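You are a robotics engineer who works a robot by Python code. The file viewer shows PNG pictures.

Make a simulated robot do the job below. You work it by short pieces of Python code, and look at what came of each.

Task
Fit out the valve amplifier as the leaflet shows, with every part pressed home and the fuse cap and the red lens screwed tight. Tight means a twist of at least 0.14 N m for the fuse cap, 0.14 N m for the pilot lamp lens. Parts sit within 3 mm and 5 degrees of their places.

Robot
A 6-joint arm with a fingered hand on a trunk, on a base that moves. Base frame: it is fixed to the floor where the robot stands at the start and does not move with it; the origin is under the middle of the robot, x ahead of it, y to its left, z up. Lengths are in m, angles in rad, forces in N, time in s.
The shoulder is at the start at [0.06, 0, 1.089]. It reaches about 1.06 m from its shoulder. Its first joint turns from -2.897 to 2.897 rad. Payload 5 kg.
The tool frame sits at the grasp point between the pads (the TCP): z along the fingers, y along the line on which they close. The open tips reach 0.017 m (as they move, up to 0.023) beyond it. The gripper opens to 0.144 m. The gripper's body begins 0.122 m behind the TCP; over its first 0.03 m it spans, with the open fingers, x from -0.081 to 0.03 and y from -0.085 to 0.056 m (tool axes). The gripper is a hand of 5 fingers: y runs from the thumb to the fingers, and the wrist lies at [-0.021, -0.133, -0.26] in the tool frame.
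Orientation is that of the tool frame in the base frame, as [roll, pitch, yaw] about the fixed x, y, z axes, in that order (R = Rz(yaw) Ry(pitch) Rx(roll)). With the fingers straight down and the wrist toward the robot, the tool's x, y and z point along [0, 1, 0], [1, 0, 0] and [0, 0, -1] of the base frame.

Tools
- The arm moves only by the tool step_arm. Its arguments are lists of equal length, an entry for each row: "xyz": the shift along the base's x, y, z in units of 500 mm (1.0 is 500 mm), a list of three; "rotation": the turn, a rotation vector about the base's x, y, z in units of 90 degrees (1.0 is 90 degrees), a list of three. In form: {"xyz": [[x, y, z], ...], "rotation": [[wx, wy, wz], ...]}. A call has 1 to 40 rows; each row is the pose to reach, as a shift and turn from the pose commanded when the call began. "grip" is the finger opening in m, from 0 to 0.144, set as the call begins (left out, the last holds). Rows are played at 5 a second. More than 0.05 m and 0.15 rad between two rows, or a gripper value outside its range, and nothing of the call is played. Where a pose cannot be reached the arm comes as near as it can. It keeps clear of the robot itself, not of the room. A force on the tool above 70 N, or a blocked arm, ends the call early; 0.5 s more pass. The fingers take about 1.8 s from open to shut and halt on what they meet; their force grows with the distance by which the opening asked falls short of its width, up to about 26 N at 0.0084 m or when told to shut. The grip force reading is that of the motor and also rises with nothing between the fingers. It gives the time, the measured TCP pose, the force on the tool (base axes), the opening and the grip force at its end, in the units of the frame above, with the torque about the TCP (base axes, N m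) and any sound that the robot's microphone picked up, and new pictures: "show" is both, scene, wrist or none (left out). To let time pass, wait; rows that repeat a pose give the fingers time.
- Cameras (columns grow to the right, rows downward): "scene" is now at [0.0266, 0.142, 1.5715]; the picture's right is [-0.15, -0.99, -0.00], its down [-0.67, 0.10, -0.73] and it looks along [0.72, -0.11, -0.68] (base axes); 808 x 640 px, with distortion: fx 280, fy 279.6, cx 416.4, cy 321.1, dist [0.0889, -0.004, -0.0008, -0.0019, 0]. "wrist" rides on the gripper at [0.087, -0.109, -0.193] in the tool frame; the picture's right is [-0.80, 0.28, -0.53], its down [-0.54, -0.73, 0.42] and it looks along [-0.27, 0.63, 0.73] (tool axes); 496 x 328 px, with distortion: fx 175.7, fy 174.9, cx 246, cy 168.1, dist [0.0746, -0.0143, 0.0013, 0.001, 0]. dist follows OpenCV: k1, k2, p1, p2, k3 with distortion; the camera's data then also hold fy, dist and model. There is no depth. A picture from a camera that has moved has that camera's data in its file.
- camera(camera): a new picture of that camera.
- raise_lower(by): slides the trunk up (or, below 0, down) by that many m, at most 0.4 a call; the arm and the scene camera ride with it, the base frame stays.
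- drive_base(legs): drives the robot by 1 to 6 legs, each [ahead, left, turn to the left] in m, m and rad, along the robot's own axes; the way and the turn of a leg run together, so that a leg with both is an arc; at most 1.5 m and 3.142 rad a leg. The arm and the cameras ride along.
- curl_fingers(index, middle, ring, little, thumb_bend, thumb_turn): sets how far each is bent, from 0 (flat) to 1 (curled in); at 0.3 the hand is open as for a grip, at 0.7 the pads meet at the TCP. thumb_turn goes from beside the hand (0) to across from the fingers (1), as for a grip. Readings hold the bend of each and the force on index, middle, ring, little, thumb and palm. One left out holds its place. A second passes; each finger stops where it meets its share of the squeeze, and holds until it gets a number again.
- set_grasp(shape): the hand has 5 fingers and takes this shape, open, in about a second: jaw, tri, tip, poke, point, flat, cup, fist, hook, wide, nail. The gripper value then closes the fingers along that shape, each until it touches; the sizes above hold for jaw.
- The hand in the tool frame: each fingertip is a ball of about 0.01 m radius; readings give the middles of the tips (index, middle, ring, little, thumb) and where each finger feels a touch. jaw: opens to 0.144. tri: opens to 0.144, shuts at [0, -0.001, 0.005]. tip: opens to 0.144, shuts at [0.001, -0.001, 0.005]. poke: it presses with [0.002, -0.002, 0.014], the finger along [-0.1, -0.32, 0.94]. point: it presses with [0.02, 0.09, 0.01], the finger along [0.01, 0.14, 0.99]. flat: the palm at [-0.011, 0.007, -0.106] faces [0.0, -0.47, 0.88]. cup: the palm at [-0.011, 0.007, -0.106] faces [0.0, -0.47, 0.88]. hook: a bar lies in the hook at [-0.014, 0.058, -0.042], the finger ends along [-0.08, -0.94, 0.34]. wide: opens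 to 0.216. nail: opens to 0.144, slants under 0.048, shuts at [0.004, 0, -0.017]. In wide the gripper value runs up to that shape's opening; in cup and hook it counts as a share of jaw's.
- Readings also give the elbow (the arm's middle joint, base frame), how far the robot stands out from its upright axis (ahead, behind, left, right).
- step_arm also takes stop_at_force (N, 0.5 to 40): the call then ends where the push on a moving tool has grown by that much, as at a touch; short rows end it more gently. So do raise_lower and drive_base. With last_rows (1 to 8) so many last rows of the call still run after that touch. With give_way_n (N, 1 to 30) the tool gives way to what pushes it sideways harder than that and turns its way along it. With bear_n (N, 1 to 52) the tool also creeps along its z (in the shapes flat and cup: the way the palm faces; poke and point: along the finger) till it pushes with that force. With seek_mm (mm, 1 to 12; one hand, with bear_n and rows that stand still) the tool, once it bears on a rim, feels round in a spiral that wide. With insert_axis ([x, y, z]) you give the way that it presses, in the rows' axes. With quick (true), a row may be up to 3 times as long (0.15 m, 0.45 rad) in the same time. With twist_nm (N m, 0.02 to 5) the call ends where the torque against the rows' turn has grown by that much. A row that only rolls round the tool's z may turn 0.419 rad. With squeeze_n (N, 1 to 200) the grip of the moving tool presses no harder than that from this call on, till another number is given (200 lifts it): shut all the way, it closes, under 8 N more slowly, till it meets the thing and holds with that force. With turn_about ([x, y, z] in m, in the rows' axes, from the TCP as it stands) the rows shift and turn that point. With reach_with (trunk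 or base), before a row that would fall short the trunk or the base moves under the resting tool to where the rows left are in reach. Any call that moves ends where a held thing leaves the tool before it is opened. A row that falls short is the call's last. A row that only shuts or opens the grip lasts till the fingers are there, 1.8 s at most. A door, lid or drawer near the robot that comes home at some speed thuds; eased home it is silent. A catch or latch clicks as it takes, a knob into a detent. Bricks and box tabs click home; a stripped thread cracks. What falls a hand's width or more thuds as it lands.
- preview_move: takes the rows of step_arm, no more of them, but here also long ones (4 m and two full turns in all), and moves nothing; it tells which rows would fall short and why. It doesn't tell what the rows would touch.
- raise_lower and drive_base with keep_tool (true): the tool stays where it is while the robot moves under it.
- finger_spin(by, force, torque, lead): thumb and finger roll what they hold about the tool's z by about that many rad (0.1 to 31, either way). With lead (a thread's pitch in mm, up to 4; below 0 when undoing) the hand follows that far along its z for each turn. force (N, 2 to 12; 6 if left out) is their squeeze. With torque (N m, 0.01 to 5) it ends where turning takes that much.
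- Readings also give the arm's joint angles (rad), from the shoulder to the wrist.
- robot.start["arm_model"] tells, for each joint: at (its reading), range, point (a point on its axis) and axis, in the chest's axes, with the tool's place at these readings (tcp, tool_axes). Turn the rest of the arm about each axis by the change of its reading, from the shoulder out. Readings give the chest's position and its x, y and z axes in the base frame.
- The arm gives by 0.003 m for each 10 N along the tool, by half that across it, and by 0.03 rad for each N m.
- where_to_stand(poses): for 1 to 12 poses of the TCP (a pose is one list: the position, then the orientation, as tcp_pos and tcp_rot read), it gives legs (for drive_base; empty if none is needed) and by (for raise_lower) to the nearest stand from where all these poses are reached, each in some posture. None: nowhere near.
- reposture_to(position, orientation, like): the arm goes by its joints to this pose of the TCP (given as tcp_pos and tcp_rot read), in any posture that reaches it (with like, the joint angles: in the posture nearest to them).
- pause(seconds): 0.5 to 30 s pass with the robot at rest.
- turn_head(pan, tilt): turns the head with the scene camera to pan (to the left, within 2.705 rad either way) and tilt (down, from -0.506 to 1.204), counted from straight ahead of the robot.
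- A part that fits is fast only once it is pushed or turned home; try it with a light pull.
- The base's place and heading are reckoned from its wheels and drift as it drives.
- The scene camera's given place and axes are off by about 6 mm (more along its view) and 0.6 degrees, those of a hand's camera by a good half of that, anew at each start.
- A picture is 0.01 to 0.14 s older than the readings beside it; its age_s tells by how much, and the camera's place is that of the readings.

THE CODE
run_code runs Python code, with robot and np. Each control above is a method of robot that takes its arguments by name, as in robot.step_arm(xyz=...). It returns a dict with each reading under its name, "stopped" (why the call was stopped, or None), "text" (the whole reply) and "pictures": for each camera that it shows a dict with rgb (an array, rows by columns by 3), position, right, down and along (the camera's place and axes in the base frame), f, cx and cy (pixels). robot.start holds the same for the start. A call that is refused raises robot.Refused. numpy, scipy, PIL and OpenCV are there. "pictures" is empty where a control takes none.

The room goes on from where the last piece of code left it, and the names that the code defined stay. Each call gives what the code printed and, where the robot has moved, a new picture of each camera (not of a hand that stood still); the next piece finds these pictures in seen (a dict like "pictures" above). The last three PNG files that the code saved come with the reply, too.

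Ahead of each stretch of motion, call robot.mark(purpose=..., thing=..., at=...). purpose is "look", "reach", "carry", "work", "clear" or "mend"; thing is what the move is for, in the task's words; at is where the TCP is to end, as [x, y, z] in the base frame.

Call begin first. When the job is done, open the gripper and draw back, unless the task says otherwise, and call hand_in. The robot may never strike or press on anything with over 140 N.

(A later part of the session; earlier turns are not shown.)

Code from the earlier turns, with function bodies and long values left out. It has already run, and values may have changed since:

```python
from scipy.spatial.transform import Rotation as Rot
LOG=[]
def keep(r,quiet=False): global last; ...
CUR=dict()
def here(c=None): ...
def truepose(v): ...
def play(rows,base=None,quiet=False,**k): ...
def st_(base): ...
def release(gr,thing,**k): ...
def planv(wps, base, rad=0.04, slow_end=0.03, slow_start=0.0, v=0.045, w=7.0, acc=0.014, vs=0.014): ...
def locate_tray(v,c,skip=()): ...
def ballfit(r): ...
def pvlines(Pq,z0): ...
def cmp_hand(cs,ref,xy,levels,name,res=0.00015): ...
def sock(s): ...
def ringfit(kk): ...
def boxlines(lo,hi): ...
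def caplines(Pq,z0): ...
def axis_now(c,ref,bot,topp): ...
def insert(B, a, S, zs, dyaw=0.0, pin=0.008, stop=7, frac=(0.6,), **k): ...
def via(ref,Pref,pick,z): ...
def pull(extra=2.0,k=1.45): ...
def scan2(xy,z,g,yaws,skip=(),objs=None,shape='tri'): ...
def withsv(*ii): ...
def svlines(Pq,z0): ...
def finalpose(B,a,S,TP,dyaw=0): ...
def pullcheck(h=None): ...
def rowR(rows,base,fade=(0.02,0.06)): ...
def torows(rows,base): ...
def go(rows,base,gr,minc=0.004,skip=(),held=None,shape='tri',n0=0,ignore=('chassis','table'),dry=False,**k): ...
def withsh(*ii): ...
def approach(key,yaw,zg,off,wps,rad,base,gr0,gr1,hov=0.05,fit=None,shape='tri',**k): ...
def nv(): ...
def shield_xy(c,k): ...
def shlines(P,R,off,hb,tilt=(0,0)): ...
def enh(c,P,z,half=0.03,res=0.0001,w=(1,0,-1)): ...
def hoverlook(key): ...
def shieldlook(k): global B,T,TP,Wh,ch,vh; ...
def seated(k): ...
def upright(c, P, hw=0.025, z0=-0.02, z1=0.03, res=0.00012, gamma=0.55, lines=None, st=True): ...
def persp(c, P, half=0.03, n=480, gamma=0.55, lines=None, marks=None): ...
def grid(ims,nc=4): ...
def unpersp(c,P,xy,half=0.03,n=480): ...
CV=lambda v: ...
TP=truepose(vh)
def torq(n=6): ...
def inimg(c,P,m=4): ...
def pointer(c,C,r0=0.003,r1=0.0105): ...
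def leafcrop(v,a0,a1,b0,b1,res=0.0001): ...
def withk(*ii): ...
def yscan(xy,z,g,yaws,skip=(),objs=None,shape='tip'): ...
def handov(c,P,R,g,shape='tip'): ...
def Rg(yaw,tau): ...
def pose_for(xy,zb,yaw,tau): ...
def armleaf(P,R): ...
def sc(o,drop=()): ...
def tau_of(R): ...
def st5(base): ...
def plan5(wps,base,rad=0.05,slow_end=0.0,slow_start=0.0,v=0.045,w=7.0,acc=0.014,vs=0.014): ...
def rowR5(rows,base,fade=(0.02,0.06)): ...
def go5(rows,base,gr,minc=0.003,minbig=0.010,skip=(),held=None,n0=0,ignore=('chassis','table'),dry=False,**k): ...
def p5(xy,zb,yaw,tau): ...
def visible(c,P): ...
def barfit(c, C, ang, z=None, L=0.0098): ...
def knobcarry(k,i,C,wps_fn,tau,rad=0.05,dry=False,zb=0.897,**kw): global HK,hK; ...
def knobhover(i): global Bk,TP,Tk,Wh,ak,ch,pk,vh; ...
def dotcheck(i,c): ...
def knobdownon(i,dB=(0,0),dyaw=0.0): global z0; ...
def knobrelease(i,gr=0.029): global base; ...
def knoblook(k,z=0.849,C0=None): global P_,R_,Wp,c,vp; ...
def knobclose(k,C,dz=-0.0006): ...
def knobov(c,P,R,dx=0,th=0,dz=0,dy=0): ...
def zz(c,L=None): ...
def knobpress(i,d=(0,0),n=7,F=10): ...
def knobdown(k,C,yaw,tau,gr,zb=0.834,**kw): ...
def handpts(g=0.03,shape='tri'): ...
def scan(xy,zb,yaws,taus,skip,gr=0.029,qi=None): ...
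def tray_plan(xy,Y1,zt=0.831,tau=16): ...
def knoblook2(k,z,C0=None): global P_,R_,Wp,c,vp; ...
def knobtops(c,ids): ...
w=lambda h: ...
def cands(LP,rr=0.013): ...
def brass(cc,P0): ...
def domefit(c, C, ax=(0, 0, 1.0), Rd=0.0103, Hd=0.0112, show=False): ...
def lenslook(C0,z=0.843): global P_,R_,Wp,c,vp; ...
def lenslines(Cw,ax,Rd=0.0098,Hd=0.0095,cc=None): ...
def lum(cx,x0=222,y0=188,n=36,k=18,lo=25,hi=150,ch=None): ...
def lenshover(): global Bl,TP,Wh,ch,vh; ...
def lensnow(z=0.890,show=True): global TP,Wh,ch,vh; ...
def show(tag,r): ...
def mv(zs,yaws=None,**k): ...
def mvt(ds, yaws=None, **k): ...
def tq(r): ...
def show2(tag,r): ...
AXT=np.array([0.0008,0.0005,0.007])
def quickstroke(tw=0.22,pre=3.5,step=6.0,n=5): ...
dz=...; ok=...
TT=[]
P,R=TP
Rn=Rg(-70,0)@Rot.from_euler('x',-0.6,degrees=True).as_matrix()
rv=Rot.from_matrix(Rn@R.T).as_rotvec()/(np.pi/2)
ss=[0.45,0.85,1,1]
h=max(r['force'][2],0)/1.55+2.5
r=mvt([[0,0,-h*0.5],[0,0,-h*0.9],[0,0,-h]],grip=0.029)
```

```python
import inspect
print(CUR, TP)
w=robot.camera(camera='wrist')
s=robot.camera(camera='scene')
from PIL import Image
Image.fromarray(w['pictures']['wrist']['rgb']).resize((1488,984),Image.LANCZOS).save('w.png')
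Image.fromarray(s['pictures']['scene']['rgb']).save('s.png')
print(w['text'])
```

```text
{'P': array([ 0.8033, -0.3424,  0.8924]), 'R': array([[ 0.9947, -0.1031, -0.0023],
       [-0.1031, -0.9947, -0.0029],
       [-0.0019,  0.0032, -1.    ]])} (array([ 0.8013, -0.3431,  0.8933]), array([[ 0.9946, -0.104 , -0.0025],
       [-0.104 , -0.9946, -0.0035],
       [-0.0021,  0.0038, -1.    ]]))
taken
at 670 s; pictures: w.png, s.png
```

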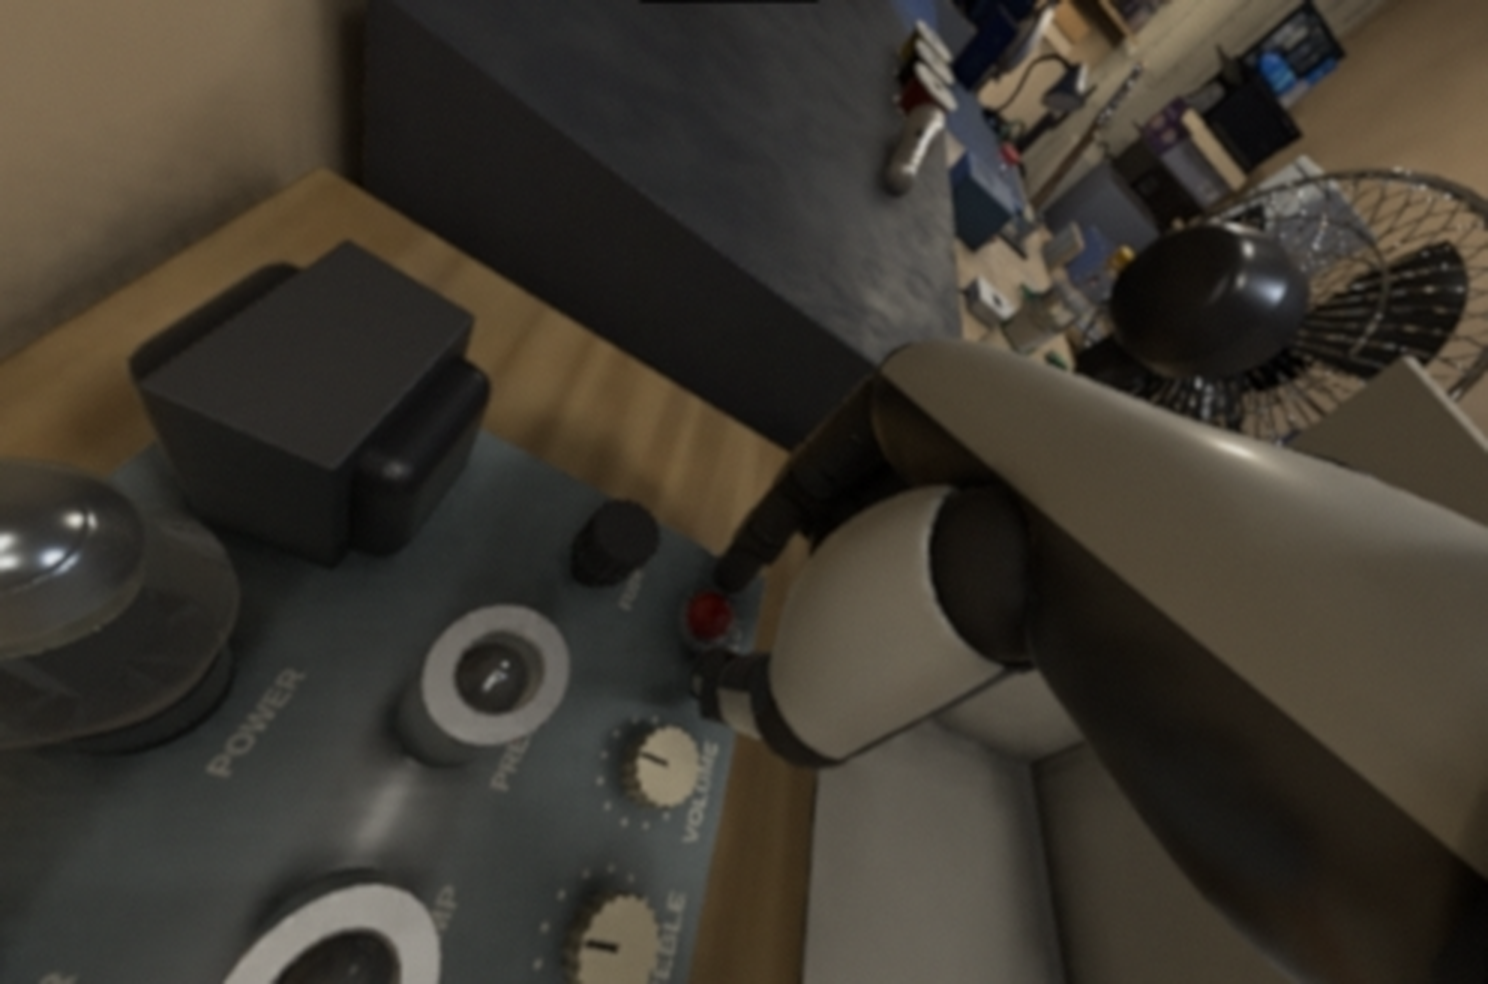

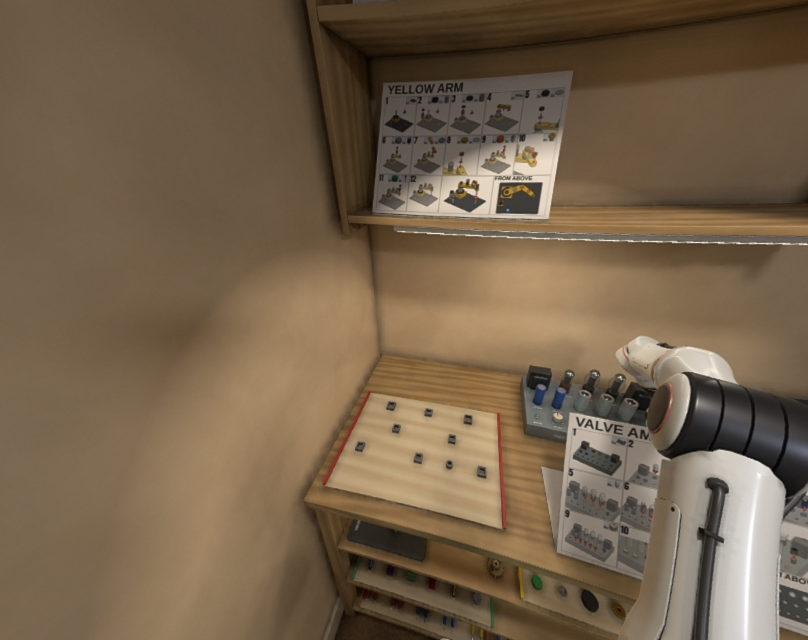

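```python
print(len(LOG))
for i,r in enumerate(LOG):
    if r.get('time_s',0)>520:
        try:
            tc=r.get('touch') or [None]*5
            print(i,r['time_s'],'p',r['tcp_pos'],'yaw %.1f'%(np.degrees(r['tcp_rot'][2])-90),'F',r['force'],'Tz',r['wrist_torque'][2],'w',r['width'],'gf',r['gripper_force'],'ff',r['finger forces'][0],r['finger forces'][4],'|',r['stopped'], '|', [ (k,r[k]) for k in r if 'roll' in k or 'spin' in k or 'heard' in k])
        except Exception as e: print(i,e)
```

```text
5.0 17.4 | None | []
201 599.3 p [0.8029, -0.3433, 0.8908] yaw -66.1 F [-3.9, 1.9, 12.5] Tz 0.01 w 0.0241 gf 24.0 ff 20.7 24.3 | None | []
202 604.0 p [0.8039, -0.3426, 0.8898] yaw -97.7 F [-2.1, 2.0, 12.9] Tz 0.15 w 0.0233 gf 6.7 ff 9.0 12.4 | None | []
203 605.4 p [0.8022, -0.3419, 0.892] yaw -98.4 F [-0.7, -0.2, 0.3] Tz 0.02 w 0.0261 gf 0.0 ff 0.3 0.0 | None | []
204 606.2 p [0.8033, -0.3417, 0.8914] yaw -98.3 F [-0.7, -0.3, 3.7] Tz 0.02 w 0.0269 gf 0.1 ff 2.6 1.4 | None | []
205 607.3 p [0.8032, -0.3414, 0.8908] yaw -98.3 F [-1.0, 2.4, 7.9] Tz 0.01 w 0.0266 gf 7.2 ff 6.3 8.6 | None | []
206 608.0 p [0.8032, -0.3414, 0.8905] yaw -98.2 F [-2.2, 5.4, 11.7] Tz -0.08 w 0.0262 gf 17.8 ff 14.7 20.5 | None | []
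207 609.1 p [0.8033, -0.3416, 0.8908] yaw -98.3 F [-3.1, 5.2, 9.8] Tz -0.03 w 0.0238 gf 19.9 ff 16.3 22.7 | None | []
208 609.6 p [0.8035, -0.3419, 0.8907] yaw -98.4 F [-3.2, 5.6, 10.1] Tz -0.05 w 0.0241 gf 19.0 ff 15.1 22.2 | None | []
209 611.2 p [0.8037, -0.3419, 0.8907] yaw -117.7 F [-1.0, 3.3, 9.1] Tz 0.16 w 0.0239 gf 5.8 ff 10.5 16.0 | None | []
210 611.7 p [0.8035, -0.3412, 0.8908] yaw -117.7 F [-3.8, 4.5, 10.5] Tz 0.07 w 0.0245 gf 5.5 ff 7.3 9.7 | None | []
211 612.8 p [0.8037, -0.3444, 0.8932] yaw -118.0 F [-0.1, 1.0, -0.3] Tz 0.04 w 0.0248 gf 0.1 ff 0.1 1.1 | None | []
212 615.3 p [0.803, -0.3419, 0.8934] yaw -72.4 F [0.4, 0.5, -0.3] Tz 0.0 w 0.0324 gf 0.1 ff 0.0 0.0 | None | []
213 616.0 p [0.8021, -0.3423, 0.8904] yaw -72.4 F [-0.2, -0.5, -0.1] Tz 0.03 w 0.0324 gf 0.1 ff 0.3 0.1 | None | []
214 617.2 p [0.8028, -0.3423, 0.8914] yaw -72.6 F [-0.7, -2.2, 6.1] Tz -0.04 w 0.0191 gf 7.8 ff 7.5 2.2 | None | []
215 618.3 p [0.8028, -0.3404, 0.8907] yaw -72.4 F [-0.6, -2.3, 8.5] Tz -0.06 w 0.0212 gf 17.1 ff 18.4 15.1 | None | []
216 619.4 p [0.8025, -0.34, 0.8904] yaw -72.6 F [-2.1, -2.6, 13.9] Tz 0.0 w 0.0225 gf 10.9 ff 22.1 11.7 | None | []
217 620.7 p [0.8026, -0.3406, 0.8931] yaw -72.5 F [-0.7, -0.4, -0.4] Tz -0.04 w 0.0308 gf 0.2 ff 0.0 0.0 | None | []
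218 621.6 p [0.8026, -0.3407, 0.8929] yaw -72.5 F [0.6, -0.3, -0.3] Tz 0.0 w 0.0391 gf 0.0 ff 0.0 0.1 | None | []
219 622.5 p [0.8026, -0.3407, 0.8929] yaw -72.5 F [0.6, 0.3, 0.0] Tz -0.01 w 0.0403 gf 0.0 ff 0.1 0.0 | None | []
220 623.7 p [0.7925, -0.3446, 0.8933] yaw -72.5 F [0.0, -0.2, 0.4] Tz 0.01 w 0.0404 gf 0.2 ff 0.0 0.0 | None | []
221 624.9 p [0.7914, -0.3454, 0.8926] yaw -72.4 F [-2.5, 2.1, 0.7] Tz 0.05 w 0.0274 gf 3.0 ff 1.6 4.5 | None | []
222 625.7 p [0.7912, -0.341, 0.8929] yaw -72.2 F [-6.5, 9.3, 7.1] Tz 0.14 w 0.0255 gf 11.3 ff 5.5 16.2 | None | []
223 626.6 p [0.7913, -0.3426, 0.8937] yaw -72.1 F [-6.3, 8.0, 9.3] Tz 0.19 w 0.023 gf 11.4 ff 6.5 16.7 | None | []
224 627.9 p [0.793, -0.3452, 0.8924] yaw -72.5 F [-1.4, 0.5, 4.4] Tz 0.02 w 0.0387 gf 2.4 ff 4.2 0.0 | None | []
225 629.1 p [0.8009, -0.3428, 0.894] yaw -69.8 F [-0.1, -1.0, -0.2] Tz -0.03 w 0.0319 gf 0.1 ff 0.0 0.1 | None | []
226 630.0 p [0.8018, -0.3414, 0.8918] yaw -69.7 F [1.0, 0.9, 2.1] Tz -0.03 w 0.032 gf 0.1 ff 0.0 2.0 | None | []
227 631.7 p [0.8017, -0.3442, 0.8903] yaw -69.8 F [1.1, -3.5, 1.6] Tz -0.02 w 0.0193 gf 6.1 ff 8.6 4.4 | None | []
228 632.4 p [0.8019, -0.3438, 0.8904] yaw -69.8 F [0.6, -4.4, 8.0] Tz -0.01 w 0.0169 gf 13.3 ff 15.9 11.2 | None | []
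229 633.0 p [0.8027, -0.3419, 0.8915] yaw -69.8 F [-2.5, -3.5, 13.2] Tz -0.05 w 0.017 gf 21.8 ff 24.9 21.2 | None | []
230 633.7 p [0.8031, -0.3417, 0.8917] yaw -77.6 F [0.4, -3.0, 11.5] Tz 0.0 w 0.0165 gf 14.2 ff 23.9 19.6 | None | []
231 634.3 p [0.8031, -0.3417, 0.8913] yaw -81.0 F [-0.5, -4.2, 12.5] Tz 0.12 w 0.0164 gf 14.3 ff 17.9 15.3 | None | []
232 634.7 p [0.803, -0.3426, 0.8902] yaw -83.8 F [-1.2, -4.1, 12.4] Tz 0.15 w 0.0176 gf 14.5 ff 19.1 17.4 | None | []
233 635.3 p [0.8026, -0.3426, 0.8899] yaw -86.2 F [-1.2, -3.5, 12.8] Tz 0.17 w 0.0187 gf 4.7 ff 14.0 13.0 | None | []
234 636.4 p [0.8021, -0.3417, 0.8931] yaw -86.6 F [-0.1, 0.5, 1.5] Tz -0.01 w 0.0323 gf 0.0 ff 0.0 0.0 | None | []
235 637.3 p [0.802, -0.3407, 0.8903] yaw -86.6 F [0.2, 0.5, 1.6] Tz 0.02 w 0.0292 gf 0.0 ff 0.1 1.4 | None | []
236 639.2 p [0.8019, -0.3421, 0.8908] yaw -86.6 F [0.7, -2.0, 6.6] Tz 0.04 w 0.0203 gf 7.2 ff 8.7 8.8 | None | []
237 640.9 p [0.8049, -0.3435, 0.8929] yaw -117.4 F [0.8, -5.6, 14.7] Tz 0.15 w 0.0175 gf 4.8 ff 15.5 10.4 | None | []
238 642.1 p [0.8035, -0.3406, 0.8927] yaw -117.7 F [1.1, 0.3, -0.3] Tz 0.01 w 0.03 gf 0.0 ff 0.1 0.0 | None | []
239 644.1 p [0.8029, -0.3425, 0.8956] yaw -69.8 F [0.6, 0.4, 0.7] Tz -0.01 w 0.0296 gf 0.1 ff 0.0 0.0 | None | []
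240 645.6 p [0.8037, -0.3417, 0.8951] yaw -70.0 F [0.6, -3.4, 2.3] Tz 0.03 w 0.0156 gf 5.0 ff 6.4 3.1 | None | []
241 646.2 p [0.8033, -0.343, 0.8938] yaw -69.9 F [-0.8, -2.3, 8.4] Tz -0.01 w 0.016 gf 4.8 ff 8.8 5.6 | None | []
242 646.9 p [0.8044, -0.3421, 0.8939] yaw -69.8 F [0.2, -1.6, 13.5] Tz -0.03 w 0.0171 gf 4.7 ff 10.1 8.3 | None | []
243 647.4 p [0.8044, -0.342, 0.8936] yaw -69.9 F [-0.8, -1.1, 16.0] Tz -0.03 w 0.0173 gf 5.1 ff 11.4 9.7 | None | []
244 647.9 p [0.8045, -0.343, 0.8912] yaw -69.9 F [-2.1, -0.7, 26.7] Tz -0.05 w 0.018 gf 4.4 ff 13.9 16.1 | None | []
245 648.7 p [0.8045, -0.3428, 0.8925] yaw -75.7 F [0.0, 0.8, 25.0] Tz 0.08 w 0.018 gf 5.0 ff 13.1 16.4 | None | []
246 649.1 p [0.8049, -0.3427, 0.8923] yaw -79.5 F [1.6, -0.2, 26.2] Tz 0.1 w 0.018 gf 5.2 ff 14.6 16.3 | None | []
247 649.9 p [0.8056, -0.343, 0.8924] yaw -82.7 F [2.2, 0.0, 24.2] Tz 0.13 w 0.018 gf 4.9 ff 14.5 15.1 | None | []
248 650.4 p [0.805, -0.3445, 0.8907] yaw -85.6 F [1.8, 0.1, 23.9] Tz 0.11 w 0.0186 gf 5.1 ff 14.2 17.4 | None | []
249 650.9 p [0.8052, -0.3445, 0.8908] yaw -87.9 F [0.5, 0.6, 23.3] Tz 0.15 w 0.0186 gf 4.6 ff 11.9 17.7 | None | []
250 651.3 p [0.8053, -0.3447, 0.8907] yaw -90.2 F [1.0, -0.7, 23.3] Tz 0.15 w 0.0186 gf 5.4 ff 15.8 15.0 | None | []
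251 651.8 p [0.8052, -0.3446, 0.8907] yaw -92.9 F [0.9, -1.2, 22.7] Tz 0.14 w 0.0185 gf 5.4 ff 13.9 16.8 | None | []
252 652.3 p [0.8052, -0.3438, 0.891] yaw -95.7 F [1.7, -1.9, 24.0] Tz 0.17 w 0.0186 gf 4.9 ff 18.0 14.1 | None | []
253 652.7 p [0.8049, -0.3439, 0.891] yaw -97.7 F [2.8, -2.1, 22.6] Tz 0.21 w 0.018 gf 5.2 ff 18.6 14.0 | None | []
254 653.8 p [0.8022, -0.3425, 0.8956] yaw -98.4 F [0.1, -2.3, 0.5] Tz -0.04 w 0.0174 gf 5.5 ff 5.1 2.7 | None | []
255 655.3 p [0.8021, -0.3413, 0.8949] yaw -98.3 F [-0.3, -1.2, -0.3] Tz -0.03 w 0.029 gf 0.0 ff 0.0 0.1 | None | []
256 656.8 p [0.8009, -0.3426, 0.8996] yaw -72.1 F [-0.7, -0.2, 1.4] Tz -0.02 w 0.0174 gf 5.1 ff 1.7 1.5 | None | []
257 658.1 p [0.8025, -0.3421, 0.8992] yaw -72.1 F [-0.5, -0.3, -0.5] Tz 0.0 w 0.0221 gf 0.1 ff 0.0 0.2 | None | []
258 658.8 p [0.8025, -0.3422, 0.8994] yaw -72.1 F [-0.4, 0.5, 0.4] Tz 0.0 w 0.0166 gf 0.1 ff 0.5 0.5 | None | []
259 659.9 p [0.803, -0.3421, 0.8934] yaw -72.1 F [-1.1, 0.1, 6.9] Tz -0.01 w 0.0171 gf 0.0 ff 2.6 3.1 | None | []
260 660.8 p [0.8027, -0.3423, 0.8934] yaw -72.1 F [-1.0, 0.9, 10.5] Tz 0.0 w 0.0176 gf 5.3 ff 8.2 8.5 | None | []
261 661.5 p [0.8031, -0.3426, 0.8922] yaw -72.0 F [-2.3, 3.0, 19.2] Tz -0.04 w 0.019 gf 4.9 ff 10.0 13.1 | None | []
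262 662.5 p [0.8018, -0.3428, 0.8944] yaw -70.1 F [0.2, -1.1, 1.6] Tz -0.02 w 0.0174 gf 5.4 ff 4.3 3.3 | None | []
263 664.0 p [0.8028, -0.3424, 0.8944] yaw -70.0 F [-0.2, 0.1, 0.2] Tz 0.05 w 0.0288 gf 0.0 ff 0.0 0.0 | None | []
264 664.7 p [0.8029, -0.3421, 0.8913] yaw -70.0 F [0.7, 0.0, 1.8] Tz 0.03 w 0.0288 gf 0.1 ff 1.0 0.7 | None | []
265 666.0 p [0.803, -0.3425, 0.8913] yaw -70.1 F [-0.6, -1.3, 6.5] Tz -0.05 w 0.0201 gf 7.6 ff 8.6 9.8 | None | []
266 666.7 p [0.8029, -0.3425, 0.891] yaw -70.1 F [-3.4, 0.7, 11.2] Tz -0.07 w 0.0207 gf 14.6 ff 16.8 16.7 | None | []
267 668.2 p [0.8033, -0.3431, 0.8898] yaw -95.6 F [2.2, -1.3, 17.3] Tz 0.14 w 0.0202 gf 13.1 ff 18.1 20.9 | None | []
268 668.7 p [0.8035, -0.343, 0.8896] yaw -95.6 F [2.3, -1.1, 16.5] Tz 0.12 w 0.0215 gf 13.2 ff 17.7 21.7 | None | []
269 669.8 p [0.8019, -0.341, 0.8928] yaw -95.8 F [0.1, 0.4, -0.8] Tz -0.02 w 0.0271 gf 0.1 ff 0.0 0.0 | None | []
at 670 s; pictures: none, as the robot has not moved
```

```python
for i,r in enumerate(LOG):
    if 165<=i<=202:
        try:
            print(i,r['time_s'],'p',r['tcp_pos'],'yaw %.1f'%(np.degrees(r['tcp_rot'][2])-90),'F',r['force'],'Tz',r['wrist_torque'][2],'w',r['width'],'gf',r['gripper_force'],'ff',r['finger forces'][0],r['finger forces'][4],'|',r['stopped'], '|', [ (k,r[k]) for k in r if 'roll' in k or 'spin' in k or 'heard' in k])
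        except Exception as e: print(i,e)
for i,r in enumerate(LOG):
    if 'roll' in r['text'] or 'stroke' in r['text']:
        print(i,r['text'][:420].replace('\n',' '),'\n')
```

```text
165 484.4 p [0.8074, -0.2819, 0.8955] yaw -47.8 F [-0.7, -1.5, -0.7] Tz -0.03 w 0.0181 gf 16.1 ff 15.3 13.9 | stopped in row 9: the force on the tool changed by as much as was asked; the commanded pose now lies on the row's line, as far along as the tool got | [('heard', 'snap')]
166 485.5 p [0.8086, -0.2825, 0.8932] yaw -47.8 F [-3.6, -0.3, 10.6] Tz -0.01 w 0.0189 gf 16.0 ff 15.3 16.9 | None | []
167 486.2 p [0.8075, -0.2821, 0.8957] yaw -47.9 F [0.4, -1.6, -1.9] Tz -0.01 w 0.0189 gf 16.0 ff 15.3 13.5 | None | []
168 487.7 p [0.8087, -0.2814, 0.8965] yaw -47.8 F [0.4, -0.7, -0.3] Tz -0.01 w 0.0282 gf 0.0 ff 0.0 0.0 | None | []
169 492.8 p [0.6852, 0.4486, 0.89] yaw 17.9 F [-0.8, 0.3, -0.5] Tz -0.03 w 0.0287 gf 0.0 ff 0.1 0.1 | None | []
170 495.2 p [0.686, 0.4485, 0.8499] yaw 17.9 F [-0.3, -0.1, -0.2] Tz 0.0 w 0.0346 gf 0.0 ff 0.1 0.1 | None | []
171 497.9 p [0.6856, 0.4487, 0.8498] yaw 18.0 F [-0.1, 0.3, 0.9] Tz -0.01 w 0.0212 gf 7.1 ff 6.5 6.5 | None | []
172 503.3 p [0.81, -0.0897, 0.9126] yaw -262.8 F [-0.9, -0.3, 1.0] Tz -0.03 w 0.0199 gf 16.4 ff 15.2 15.1 | None | []
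173 505.7 p [0.8113, -0.0882, 0.8988] yaw -260.1 F [-0.7, 1.4, -0.7] Tz -0.02 w 0.0205 gf 16.0 ff 15.5 14.6 | stopped in row 9: the force on the tool changed by as much as was asked; the commanded pose now lies on the row's line, as far along as the tool got | [('heard', 'snap')]
174 506.8 p [0.8119, -0.0888, 0.8955] yaw -260.1 F [-1.8, 0.3, 10.7] Tz 0.02 w 0.0204 gf 16.5 ff 17.2 16.6 | None | []
175 507.5 p [0.8102, -0.0876, 0.897] yaw -260.2 F [1.3, -0.9, -3.6] Tz -0.04 w 0.02 gf 16.2 ff 14.0 15.1 | None | []
176 508.8 p [0.8117, -0.0879, 0.8989] yaw -260.0 F [0.4, 0.6, -0.2] Tz -0.02 w 0.03 gf 0.1 ff 0.1 0.0 | None | []
177 513.1 p [0.6814, 0.3246, 0.8899] yaw 56.0 F [0.5, 0.1, -0.7] Tz 0.01 w 0.0296 gf 0.0 ff 0.0 0.0 | None | []
178 515.3 p [0.6821, 0.3255, 0.8485] yaw 54.5 F [0.3, 0.2, -0.2] Tz -0.03 w 0.0325 gf 0.0 ff 0.0 0.0 | None | []
179 517.4 p [0.682, 0.3254, 0.8486] yaw 54.5 F [-0.3, 0.1, 0.4] Tz 0.02 w 0.0203 gf 7.6 ff 7.0 6.9 | None | []
180 522.4 p [0.8099, -0.1403, 0.9144] yaw -57.1 F [-0.5, 0.3, -1.8] Tz 0.02 w 0.0195 gf 16.1 ff 14.4 14.3 | None | []
181 524.5 p [0.8069, -0.1379, 0.8947] yaw -56.7 F [-0.5, -1.1, -0.3] Tz 0.0 w 0.0194 gf 15.8 ff 15.3 14.6 | stopped in row 8: the force on the tool changed by as much as was asked; the commanded pose now lies on the row's line, as far along as the tool got | [('heard', 'snap')]
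182 525.7 p [0.8075, -0.1382, 0.8949] yaw -56.1 F [-1.6, -1.6, 10.0] Tz -0.03 w 0.0195 gf 15.8 ff 16.4 15.9 | None | []
183 526.4 p [0.8073, -0.14, 0.896] yaw -56.2 F [0.8, -1.8, -2.7] Tz -0.01 w 0.0195 gf 15.8 ff 15.7 13.4 | None | []
184 528.4 p [0.8075, -0.1384, 0.8992] yaw -56.2 F [-0.4, -0.4, -0.8] Tz -0.02 w 0.0301 gf 0.1 ff 0.1 0.0 | None | []
185 532.2 p [0.6954, 0.2759, 0.8842] yaw -55.1 F [0.2, 0.0, -0.5] Tz -0.03 w 0.0306 gf 0.0 ff 0.1 0.0 | None | []
186 535.2 p [0.6962, 0.2737, 0.8471] yaw -55.2 F [1.1, 1.5, 0.4] Tz 0.01 w 0.0346 gf 0.0 ff 0.6 0.0 | stopped in row 11: the force on the tool changed by as much as was asked; the commanded pose now lies on the row's line, as far along as the tool got | []
187 536.9 p [0.6973, 0.273, 0.8471] yaw -55.2 F [0.1, -0.5, 2.0] Tz 0.04 w 0.0217 gf 7.4 ff 6.9 6.7 | None | []
188 538.0 p [0.6967, 0.2747, 0.8582] yaw -55.2 F [0.0, 0.0, -0.1] Tz -0.02 w 0.019 gf 7.5 ff 5.6 5.3 | None | []
189 540.0 p [0.6968, 0.2748, 0.8581] yaw -55.2 F [-0.2, 0.0, -1.0] Tz -0.06 w 0.019 gf 7.6 ff 5.5 5.5 | None | []
190 545.0 p [0.802, -0.3455, 0.913] yaw -66.2 F [-0.9, -0.8, 0.3] Tz 0.0 w 0.0191 gf 7.7 ff 5.2 5.3 | None | []
191 547.3 p [0.8028, -0.345, 0.8974] yaw -66.2 F [0.0, -0.1, 1.5] Tz 0.02 w 0.0179 gf 4.6 ff 4.0 2.7 | stopped in row 9: the force on the tool changed by as much as was asked; the commanded pose now lies on the row's line, as far along as the tool got | []
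192 548.8 p [0.803, -0.3436, 0.8966] yaw -66.2 F [0.1, -0.2, -0.5] Tz -0.01 w 0.0301 gf 0.0 ff 0.1 0.0 | None | []
193 549.9 p [0.802, -0.3435, 0.8926] yaw -66.2 F [-0.2, -0.2, 0.5] Tz 0.0 w 0.03 gf 0.0 ff 0.1 0.1 | None | []
194 572.6 p [0.8019, -0.3438, 0.8924] yaw -66.2 F [-0.2, 0.8, 0.3] Tz 0.0 w 0.0225 gf 0.1 ff 0.1 0.1 | None | [('fingers rolled', 6.336)]
195 591.6 p [0.802, -0.3438, 0.8924] yaw -66.2 F [-0.1, 0.0, 0.6] Tz -0.01 w 0.0271 gf 0.1 ff 0.1 0.1 | the twist at the wrist rose to the torque asked for | [('fingers rolled', 5.917)]
196 593.1 p [0.8029, -0.3435, 0.8946] yaw -66.1 F [-1.4, 1.0, 5.6] Tz 0.01 w 0.0178 gf 4.4 ff 5.3 5.7 | None | []
197 595.7 p [0.803, -0.3431, 0.8915] yaw -66.1 F [-0.9, -0.4, 0.2] Tz 0.04 w 0.0254 gf 0.0 ff 0.0 0.0 | None | []
198 596.8 p [0.8026, -0.3435, 0.8911] yaw -66.1 F [-1.0, 1.2, 0.0] Tz -0.02 w 0.027 gf 6.8 ff 2.9 3.3 | stopped in row 3: the force on the tool changed by as much as was asked; the commanded pose now lies on the row's line, as far along as the tool got | []
199 597.8 p [0.8031, -0.3438, 0.8911] yaw -66.1 F [-2.6, 0.5, 6.1] Tz -0.02 w 0.0234 gf 7.3 ff 8.1 7.3 | None | []
200 598.6 p [0.8027, -0.3433, 0.8908] yaw -66.1 F [-2.7, 1.6, 8.2] Tz -0.02 w 0.0247 gf 17.6 ff 15.0 17.4 | None | []
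201 599.3 p [0.8029, -0.3433, 0.8908] yaw -66.1 F [-3.9, 1.9, 12.5] Tz 0.01 w 0.0241 gf 24.0 ff 20.7 24.3 | None | []
202 604.0 p [0.8039, -0.3426, 0.8898] yaw -97.7 F [-2.1, 2.0, 12.9] Tz 0.15 w 0.0233 gf 6.7 ff 9.0 12.4 | None | []
112 time_s: 314.4 tcp_pos: [0.8562, -0.3457, 0.9122] tcp_rot: [3.129, 0.003, 0.529] force: [-0.6, 0.1, -0.5] wrist_torque: [-0.04, -0.01, 0.02] width: 0.028 gripper_force: 0.1 shape: tip bend: [0.63, 0.95, 0.98, 0.99, 0.65, 1.0] finger forces: [0.0, 0.1, 0.1, 0.1, 0.1, 0.1] fingertips: [[0.0103, 0.0232, 0.005], [-0.0123, -0.0043, -0.0713], [-0.0358, -0.0087, -0.0841], [-0.0515, -0.009, -0.093], [-0.0107, -0.0242, 0.0042] 

113 time_s: 381.2 tcp_pos: [0.8567, -0.3448, 0.9092] tcp_rot: [3.131, -0.022, 0.0] force: [-0.4, 0.4, -1.0] mean force: [-0.67, -0.12, 0.1] wrist_torque: [-0.01, 0.03, 0.01] width: 0.0346 gripper_force: 0.1 shape: tip bend: [0.6, 0.93, 0.95, 0.96, 0.6, 1.0] finger forces: [0.1, 0.1, 0.0, 0.1, 0.1, 0.1] fingertips: [[0.0, 0.0272, 0.006], [-0.0137, -0.0064, -0.068], [-0.0372, -0.0105, -0.0786], [-0.0514, -0.0116, -0.0886], 

194 time_s: 572.6 tcp_pos: [0.8019, -0.3438, 0.8924] tcp_rot: [-3.134, 0.004, 0.416] force: [-0.2, 0.8, 0.3] mean force: [-0.7, 0.25, 0.01] wrist_torque: [0.01, 0.0, 0.0] width: 0.0225 gripper_force: 0.1 shape: tip bend: [0.63, 0.95, 0.97, 0.99, 0.67, 1.0] finger forces: [0.1, 0.0, 0.1, 0.0, 0.1, 0.1] fingertips: [[0.0122, 0.0218, 0.0053], [-0.0118, -0.0038, -0.0717], [-0.0362, -0.0087, -0.0839], [-0.052, -0.0102, -0.091 

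195 time_s: 591.6 tcp_pos: [0.802, -0.3438, 0.8924] tcp_rot: [-3.134, 0.004, 0.416] force: [-0.1, 0.0, 0.6] mean force: [-0.82, 0.96, 0.52] wrist_torque: [0.04, 0.02, -0.01] width: 0.0271 gripper_force: 0.1 shape: tip bend: [0.61, 0.96, 0.97, 0.98, 0.64, 1.0] finger forces: [0.1, 0.0, 0.0, 0.0, 0.1, 0.1] fingertips: [[0.001, 0.0253, 0.0063], [-0.0118, -0.0045, -0.0736], [-0.034, -0.0086, -0.0832], [-0.052, -0.0102, -0.09
at 670 s; pictures: none, as the robot has not moved
```

```python
for i in [111,112,113,114,115,116,117,118,119,120,121,122,123,124,125]:
    r=LOG[i]
    print(i,r['time_s'],'p',r['tcp_pos'],'yaw %.1f'%(np.degrees(r['tcp_rot'][2])-90),'F',r['force'],'Tz',r['wrist_torque'][2],'w',r['width'],'gf',r['gripper_force'],'ff',r['finger forces'][0],r['finger forces'][4],'|',r['stopped'], '|', [ (k,r[k]) for k in r if 'roll' in k or 'spin' in k or 'heard' in k])
print(LOG[113]['text'])
print(LOG[195]['text'])
for i in list(range(245,254))+[265,266,267,268]:
    r=LOG[i]; print(i,r['fingertips'][0],r['fingertips'][4],r['touch'][0],r['touch'][4])
```

```text
111 288.0 p [0.8558, -0.346, 0.918] yaw -59.7 F [0.7, 0.8, 2.6] Tz 0.0 w 0.0226 gf 7.2 ff 7.1 7.5 | None | []
112 314.4 p [0.8562, -0.3457, 0.9122] yaw -59.7 F [-0.6, 0.1, -0.5] Tz 0.02 w 0.028 gf 0.1 ff 0.0 0.1 | None | [('fingers rolled', 9.023)]
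113 381.2 p [0.8567, -0.3448, 0.9092] yaw -90.0 F [-0.4, 0.4, -1.0] Tz 0.01 w 0.0346 gf 0.1 ff 0.1 0.1 | None | [('fingers rolled', 8.814)]
114 383.0 p [0.8564, -0.345, 0.9111] yaw -50.1 F [-0.4, 0.6, 0.3] Tz -0.03 w 0.0346 gf 0.0 ff 0.0 0.0 | None | []
115 384.3 p [0.8557, -0.3472, 0.9103] yaw -50.3 F [0.2, -1.7, -0.8] Tz 0.05 w 0.0206 gf 25.6 ff 26.8 25.8 | None | []
116 386.3 p [0.857, -0.3454, 0.9094] yaw -65.9 F [1.4, -1.5, 1.2] Tz 0.18 w 0.0195 gf 26.2 ff 26.8 26.1 | stopped in row 7: the torque grew by the amount asked; the commanded pose is now the measured one | []
117 386.8 p [0.8568, -0.3454, 0.9093] yaw -65.8 F [-0.5, -0.8, 1.0] Tz 0.23 w 0.0193 gf 25.9 ff 27.0 27.2 | None | []
118 387.3 p [0.8565, -0.3473, 0.9104] yaw -66.3 F [-5.5, -1.3, 2.4] Tz 0.05 w 0.0193 gf 26.3 ff 24.5 26.9 | None | []
119 387.8 p [0.857, -0.3452, 0.9112] yaw -65.9 F [-2.2, -1.3, 0.7] Tz 0.32 w 0.0189 gf 25.9 ff 27.2 27.6 | None | []
120 388.3 p [0.8571, -0.3452, 0.9112] yaw -65.6 F [-2.4, -1.1, 0.1] Tz 0.28 w 0.0189 gf 26.4 ff 27.2 27.3 | None | []
121 388.9 p [0.8571, -0.3452, 0.9112] yaw -65.6 F [-1.5, -1.6, 0.2] Tz 0.36 w 0.0189 gf 26.1 ff 27.0 26.2 | None | []
122 389.4 p [0.857, -0.3452, 0.9112] yaw -65.6 F [-1.4, -2.2, 0.9] Tz 0.36 w 0.0189 gf 25.9 ff 27.0 26.2 | None | []
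123 389.9 p [0.857, -0.3452, 0.9112] yaw -65.6 F [-1.8, -2.4, 1.1] Tz 0.33 w 0.0189 gf 25.8 ff 27.0 26.2 | None | []
124 390.4 p [0.8569, -0.3453, 0.9113] yaw -65.6 F [-2.1, -2.5, -0.2] Tz 0.37 w 0.0189 gf 26.2 ff 26.6 25.7 | None | []
125 390.9 p [0.8569, -0.3453, 0.9113] yaw -65.6 F [-2.4, -2.1, 0.2] Tz 0.39 w 0.0189 gf 26.1 ff 26.6 25.6 | None | []
time_s: 381.2
tcp_pos: [0.8567, -0.3448, 0.9092]
tcp_rot: [3.131, -0.022, 0.0]
force: [-0.4, 0.4, -1.0]
mean force: [-0.67, -0.12, 0.1]
wrist_torque: [-0.01, 0.03, 0.01]
width: 0.0346
gripper_force: 0.1
shape: tip
bend: [0.6, 0.93, 0.95, 0.96, 0.6, 1.0]
finger forces: [0.1, 0.1, 0.0, 0.1, 0.1, 0.1]
fingertips: [[0.0, 0.0272, 0.006], [-0.0137, -0.0064, -0.068], [-0.0372, -0.0105, -0.0786], [-0.0514, -0.0116, -0.0886], [-0.0008, -0.0281, 0.0036]]
joint angles: [0.307, 0.871, 0.0, 1.086, -1.065, 1.25, 1.246]
elbow: [0.4505, -0.0871, 1.2885]
trunk travel left (down, up): [-0.498, 0.092]
robot x, y, heading: [0.1117, 0.0016, -0.004]
stands out: [0.848, 0.319, 0.319, 0.407]
chest position: [0.1098, 0.0006, 1.0891]
chest axes: [[1.0, -0.0017, -0.0017], [0.0017, 1.0, 0.0004], [0.0017, -0.0004, 1.0]]
head pan, tilt: [0.25, 0.552]
fingers rolled: 8.814
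strokes: 14
time_s: 591.6
tcp_pos: [0.802, -0.3438, 0.8924]
tcp_rot: [-3.134, 0.004, 0.416]
force: [-0.1, 0.0, 0.6]
mean force: [-0.82, 0.96, 0.52]
wrist_torque: [0.04, 0.02, -0.01]
width: 0.0271
gripper_force: 0.1
shape: tip
bend: [0.61, 0.96, 0.97, 0.98, 0.64, 1.0]
finger forces: [0.1, 0.0, 0.0, 0.0, 0.1, 0.1]
fingertips: [[0.001, 0.0253, 0.0063], [-0.0118, -0.0045, -0.0736], [-0.034, -0.0086, -0.0832], [-0.052, -0.0102, -0.0919], [0.0005, -0.0266, 0.0041]]
joint angles: [0.391, 0.639, 0.0, 1.524, -0.956, 0.737, 1.122]
elbow: [0.3933, -0.0926, 1.3519]
trunk travel left (down, up): [-0.498, 0.092]
robot x, y, heading: [0.1118, 0.0017, -0.004]
stands out: [0.746, 0.319, 0.319, 0.414]
chest position: [0.1116, 0.0004, 1.0888]
chest axes: [[1.0, -0.0017, -0.0014], [0.0017, 1.0, 0.0004], [0.0014, -0.0004, 1.0]]
head pan, tilt: [0.25, 0.552]
fingers rolled: 5.917
strokes: 8
stopped: the twist at the wrist rose to the torque asked for
245 [0.0005, 0.018, 0.0052] [-0.0024, -0.0205, 0.0033] [-0.001, 0.0115, 0.0094] [-0.0008, -0.0145, 0.0092]
246 [0.0005, 0.018, 0.0052] [-0.0027, -0.0214, 0.0023] [0.0, 0.0121, 0.0094] [-0.0017, -0.0136, 0.009]
247 [0.0005, 0.018, 0.0052] [-0.004, -0.0207, 0.0027] [0.0001, 0.0119, 0.0092] [-0.0033, -0.0141, 0.0082]
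248 [0.0005, 0.018, 0.0052] [-0.0039, -0.0218, 0.0033] [0.001, 0.0133, 0.0091] [-0.0013, -0.0162, 0.0089]
249 [0.0005, 0.018, 0.0052] [-0.0039, -0.0218, 0.0033] [0.0001, 0.0117, 0.0082] [-0.002, -0.0184, 0.0108]
250 [0.0005, 0.018, 0.0052] [-0.0039, -0.0218, 0.0033] [0.0014, 0.0143, 0.0098] [-0.0026, -0.0161, 0.0094]
251 [0.0005, 0.018, 0.0052] [-0.0051, -0.0221, 0.0024] [0.0015, 0.0128, 0.01] [-0.0034, -0.0172, 0.0104]
252 [0.0005, 0.018, 0.0052] [-0.006, -0.0219, 0.0031] [0.0021, 0.0141, 0.0112] [-0.0036, -0.0162, 0.0092]
253 [0.0005, 0.018, 0.0052] [-0.0061, -0.0208, 0.0031] [0.0019, 0.0146, 0.0109] [-0.0034, -0.0177, 0.0091]
265 [0.0014, 0.0196, 0.0055] [0.0004, -0.0206, 0.0036] [0.0016, 0.0159, 0.0091] [0.001, -0.0153, 0.0091]
266 [0.0014, 0.0196, 0.0055] [0.0, -0.0198, 0.0043] [0.0023, 0.0141, 0.0096] [0.0009, -0.013, 0.0081]
267 [0.0028, 0.0192, 0.005] [-0.0069, -0.0203, 0.0026] [0.0018, 0.013, 0.008] [-0.0039, -0.015, 0.0075]
268 [0.0008, 0.0186, 0.0046] [-0.0069, -0.0203, 0.0026] [0.0017, 0.0131, 0.0068] [-0.004, -0.0154, 0.0085]
at 670 s; pictures: none, as the robot has not moved
```

```python
print(AXT)
for i in range(262,270):
    r=LOG[i]; print(i,r['tcp_pos'],np.round(np.degrees(r['tcp_rot']),1),r['force'],r['wrist_torque'],r['fingertips'][0],r['fingertips'][4],r['bend'])
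```

```text
[0.0008 0.0005 0.007 ]
262 [0.8018, -0.3428, 0.8944] [179.6  -0.1  19.9] [0.2, -1.1, 1.6] [-0.03, -0.03, -0.02] [0.0011, 0.0183, 0.0059] [-0.0005, -0.0183, 0.0039] [0.65, 0.97, 0.98, 0.99, 0.65, 1.0]
263 [0.8028, -0.3424, 0.8944] [179.6   0.   20. ] [-0.2, 0.1, 0.2] [-0.01, 0.03, 0.05] [0.0007, 0.0251, 0.0064] [0.0, -0.0238, 0.0047] [0.61, 0.94, 0.96, 0.97, 0.62, 1.0]
264 [0.8029, -0.3421, 0.8913] [179.6   0.   20. ] [0.7, 0.0, 1.8] [-0.01, -0.03, 0.03] [0.0006, 0.0243, 0.0058] [0.0, -0.0238, 0.0047] [0.61, 0.93, 0.95, 0.96, 0.62, 1.0]
265 [0.803, -0.3425, 0.8913] [179.7   0.   19.9] [-0.6, -1.3, 6.5] [0.0, 0.01, -0.05] [0.0014, 0.0196, 0.0055] [0.0004, -0.0206, 0.0036] [0.64, 0.97, 0.99, 1.0, 0.65, 1.0]
266 [0.8029, -0.3425, 0.891] [179.6  -0.1  19.9] [-3.4, 0.7, 11.2] [-0.04, -0.03, -0.07] [0.0014, 0.0196, 0.0055] [0.0, -0.0198, 0.0043] [0.64, 1.0, 1.0, 1.0, 0.64, 1.0]
267 [0.8033, -0.3431, 0.8898] [179.5  -0.5  -5.6] [2.2, -1.3, 17.3] [0.06, 0.03, 0.14] [0.0028, 0.0192, 0.005] [-0.0069, -0.0203, 0.0026] [0.65, 1.0, 1.0, 1.0, 0.64, 1.0]
268 [0.8035, -0.343, 0.8896] [179.7  -0.4  -5.6] [2.3, -1.1, 16.5] [0.06, -0.01, 0.12] [0.0008, 0.0186, 0.0046] [-0.0069, -0.0203, 0.0026] [0.65, 0.99, 1.0, 1.0, 0.64, 1.0]
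269 [0.8019, -0.341, 0.8928] [179.7   0.   -5.8] [0.1, 0.4, -0.8] [-0.02, 0.0, -0.02] [0.0012, 0.0228, 0.0072] [-0.0058, -0.0238, 0.003] [0.62, 0.99, 1.0, 1.0, 0.63, 1.0]
at 670 s; pictures: none, as the robot has not moved
```

```python
robot.mark(purpose='work',thing='red pilot lamp lens',at=[0.8038,-0.3432,0.890])
here()
r=mvt([[0.8,0,0.8],[1.6,0,1.6],[1.6,0,2.4],[1.6,0,3.2]],stop_at_force=2.0);show2('down',r)
r=mvt([[0,0,0.7],[0,0,1.5],[0,0,2.2],[0,0,2.2]],grip=0.0,squeeze_n=7.5);show2('close',r)
here();print(CUR['P'])
```

```text
down 670.9 z 0.8912 yaw -95.9 F [0.6, -0.5, 0.5] T [0.01, -0.02, -0.02] w 0.0284 gf 0.0 ff 0.0 0.0 bend 0.61 0.62 
    tips [-0.0001, 0.0239, 0.006] [0.0005, -0.0248, 0.004] touch None None None None
    twist about the lens -0.020 force in tool axes [ 0.6  0.4 -0.5]
close 672.6 z 0.8907 yaw -95.8 F [0.3, -0.2, 4.3] T [0.06, -0.02, -0.01] w 0.0221 gf 7.6 ff 6.9 7.8 bend 0.64 0.64 
    tips [0.0008, 0.0201, 0.0052] [0.0005, -0.0213, 0.0042] touch [0.0014, 0.0134, 0.0083] [0.0016, -0.0165, 0.0091] None None
    twist about the lens -0.010 force in tool axes [ 0.3  0.2 -4.3]
[ 0.8047 -0.3425  0.8899]
at 673 s; pictures: scene, wrist
```

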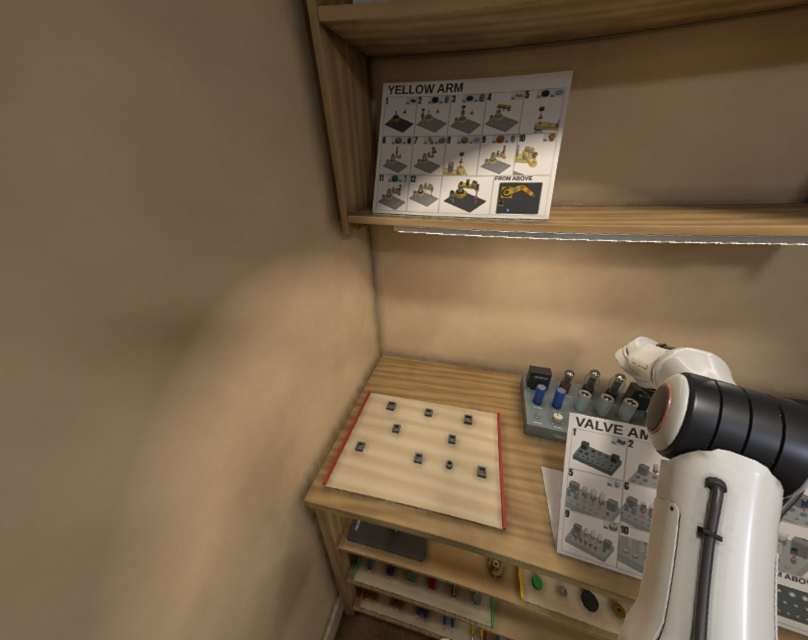

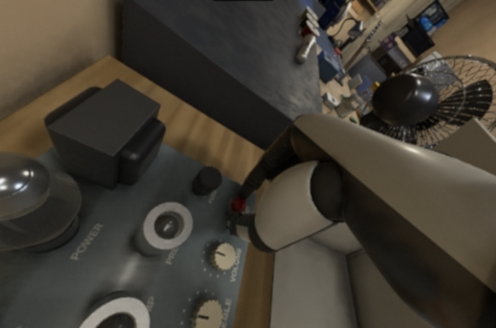

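```python
r=mvt([[0,0,1.3],[0,0,2.6]],grip=0.0,squeeze_n=15);show2('sq15',r)
here();print(CUR['P'])
```

```text
sq15 673.4 z 0.8908 yaw -95.9 F [-2.2, -0.1, 9.0] T [0.02, 0.0, 0.04] w 0.0199 gf 14.4 ff 16.2 14.2 bend 0.64 0.65 
    tips [0.0015, 0.0184, 0.0056] [0.0005, -0.0213, 0.0042] touch [0.0025, 0.0136, 0.0092] [0.0011, -0.0133, 0.0084] None None
    twist about the lens 0.041 force in tool axes [-2.2  0.4 -9. ]
[ 0.8046 -0.3425  0.8901]
at 673 s; pictures: scene, wrist
```

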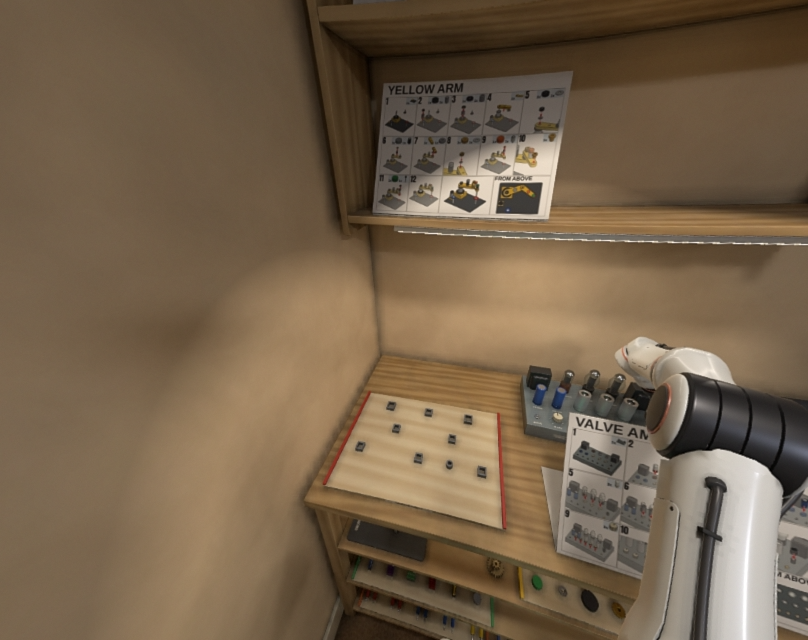

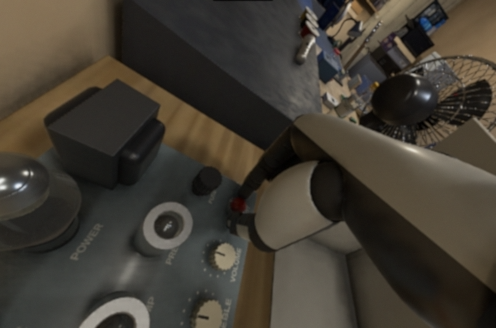

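```python
ta=(CUR['R']@np.array([0.0012,-0.001,0.007])).tolist()
r=mvt([[0,0,1.5],[0,0,2.6],[0,0,3.2],[0,0,3.5],[0,0,3.5],[0,0,3.5],[0,0,3.5]],[-1,-4,-8,-12,-16,-20,-24],grip=0.0,squeeze_n=25,turn_about=ta,twist_nm=0.22)
here();show2('stroke',r);print(CUR['P'])
```

```text
stroke 675.0 z 0.8897 yaw -119.3 F [-2.7, -1.3, 14.0] T [-0.04, 0.01, 0.17] w 0.0195 gf 16.7 ff 21.8 19.4 bend 0.65 0.65 
    tips [0.0014, 0.0187, 0.005] [-0.0046, -0.02, 0.0034] touch [0.0003, 0.013, 0.0077] [-0.0039, -0.0132, 0.0067] None None
    twist about the lens 0.173 force in tool axes [ -1.7   2.5 -14. ]
[ 0.8055 -0.3429  0.8896]
at 675 s; pictures: scene, wrist
```

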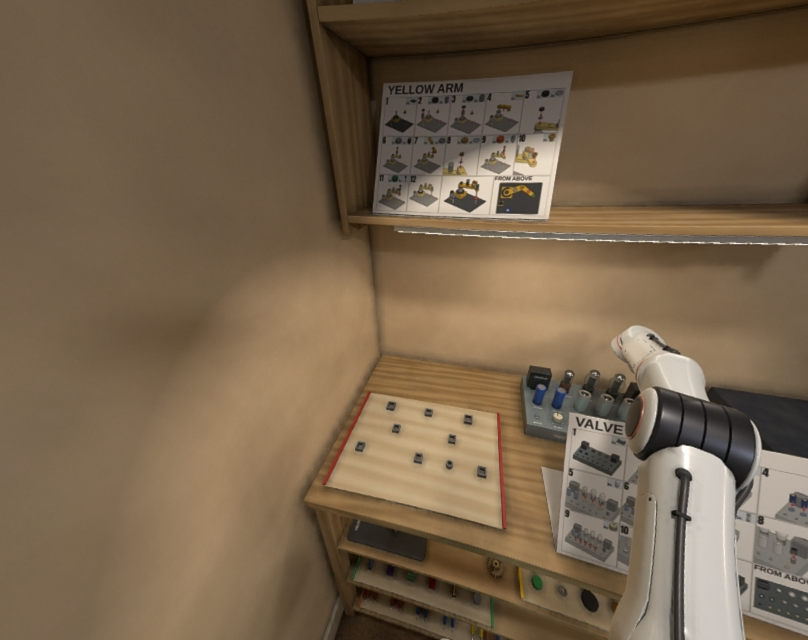

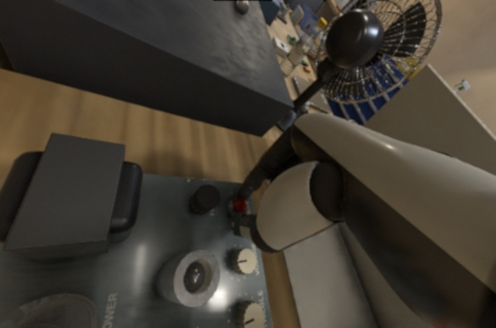

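```python
ta=(CUR['R']@np.array([-0.0015,-0.0002,0.007])).tolist()
r=mvt([[0,0,0.2],[0,0,0.4]],[-2.5,-5],turn_about=ta)
here();show2('on',r);print(CUR['P'])
```

```text
on 675.9 z 0.891 yaw -124.4 F [-5.1, -0.4, 16.3] T [0.05, 0.0, 0.13] w 0.0193 gf 16.6 ff 19.9 20.5 bend 0.65 0.65 
    tips [0.002, 0.0187, 0.0051] [-0.0044, -0.0202, 0.0037] touch [0.0022, 0.013, 0.0083] [-0.0019, -0.0143, 0.0081] None None
    twist about the lens 0.135 force in tool axes [ -4.    3.3 -16.3]
[ 0.8035 -0.3433  0.8905]
at 676 s; pictures: scene, wrist
```

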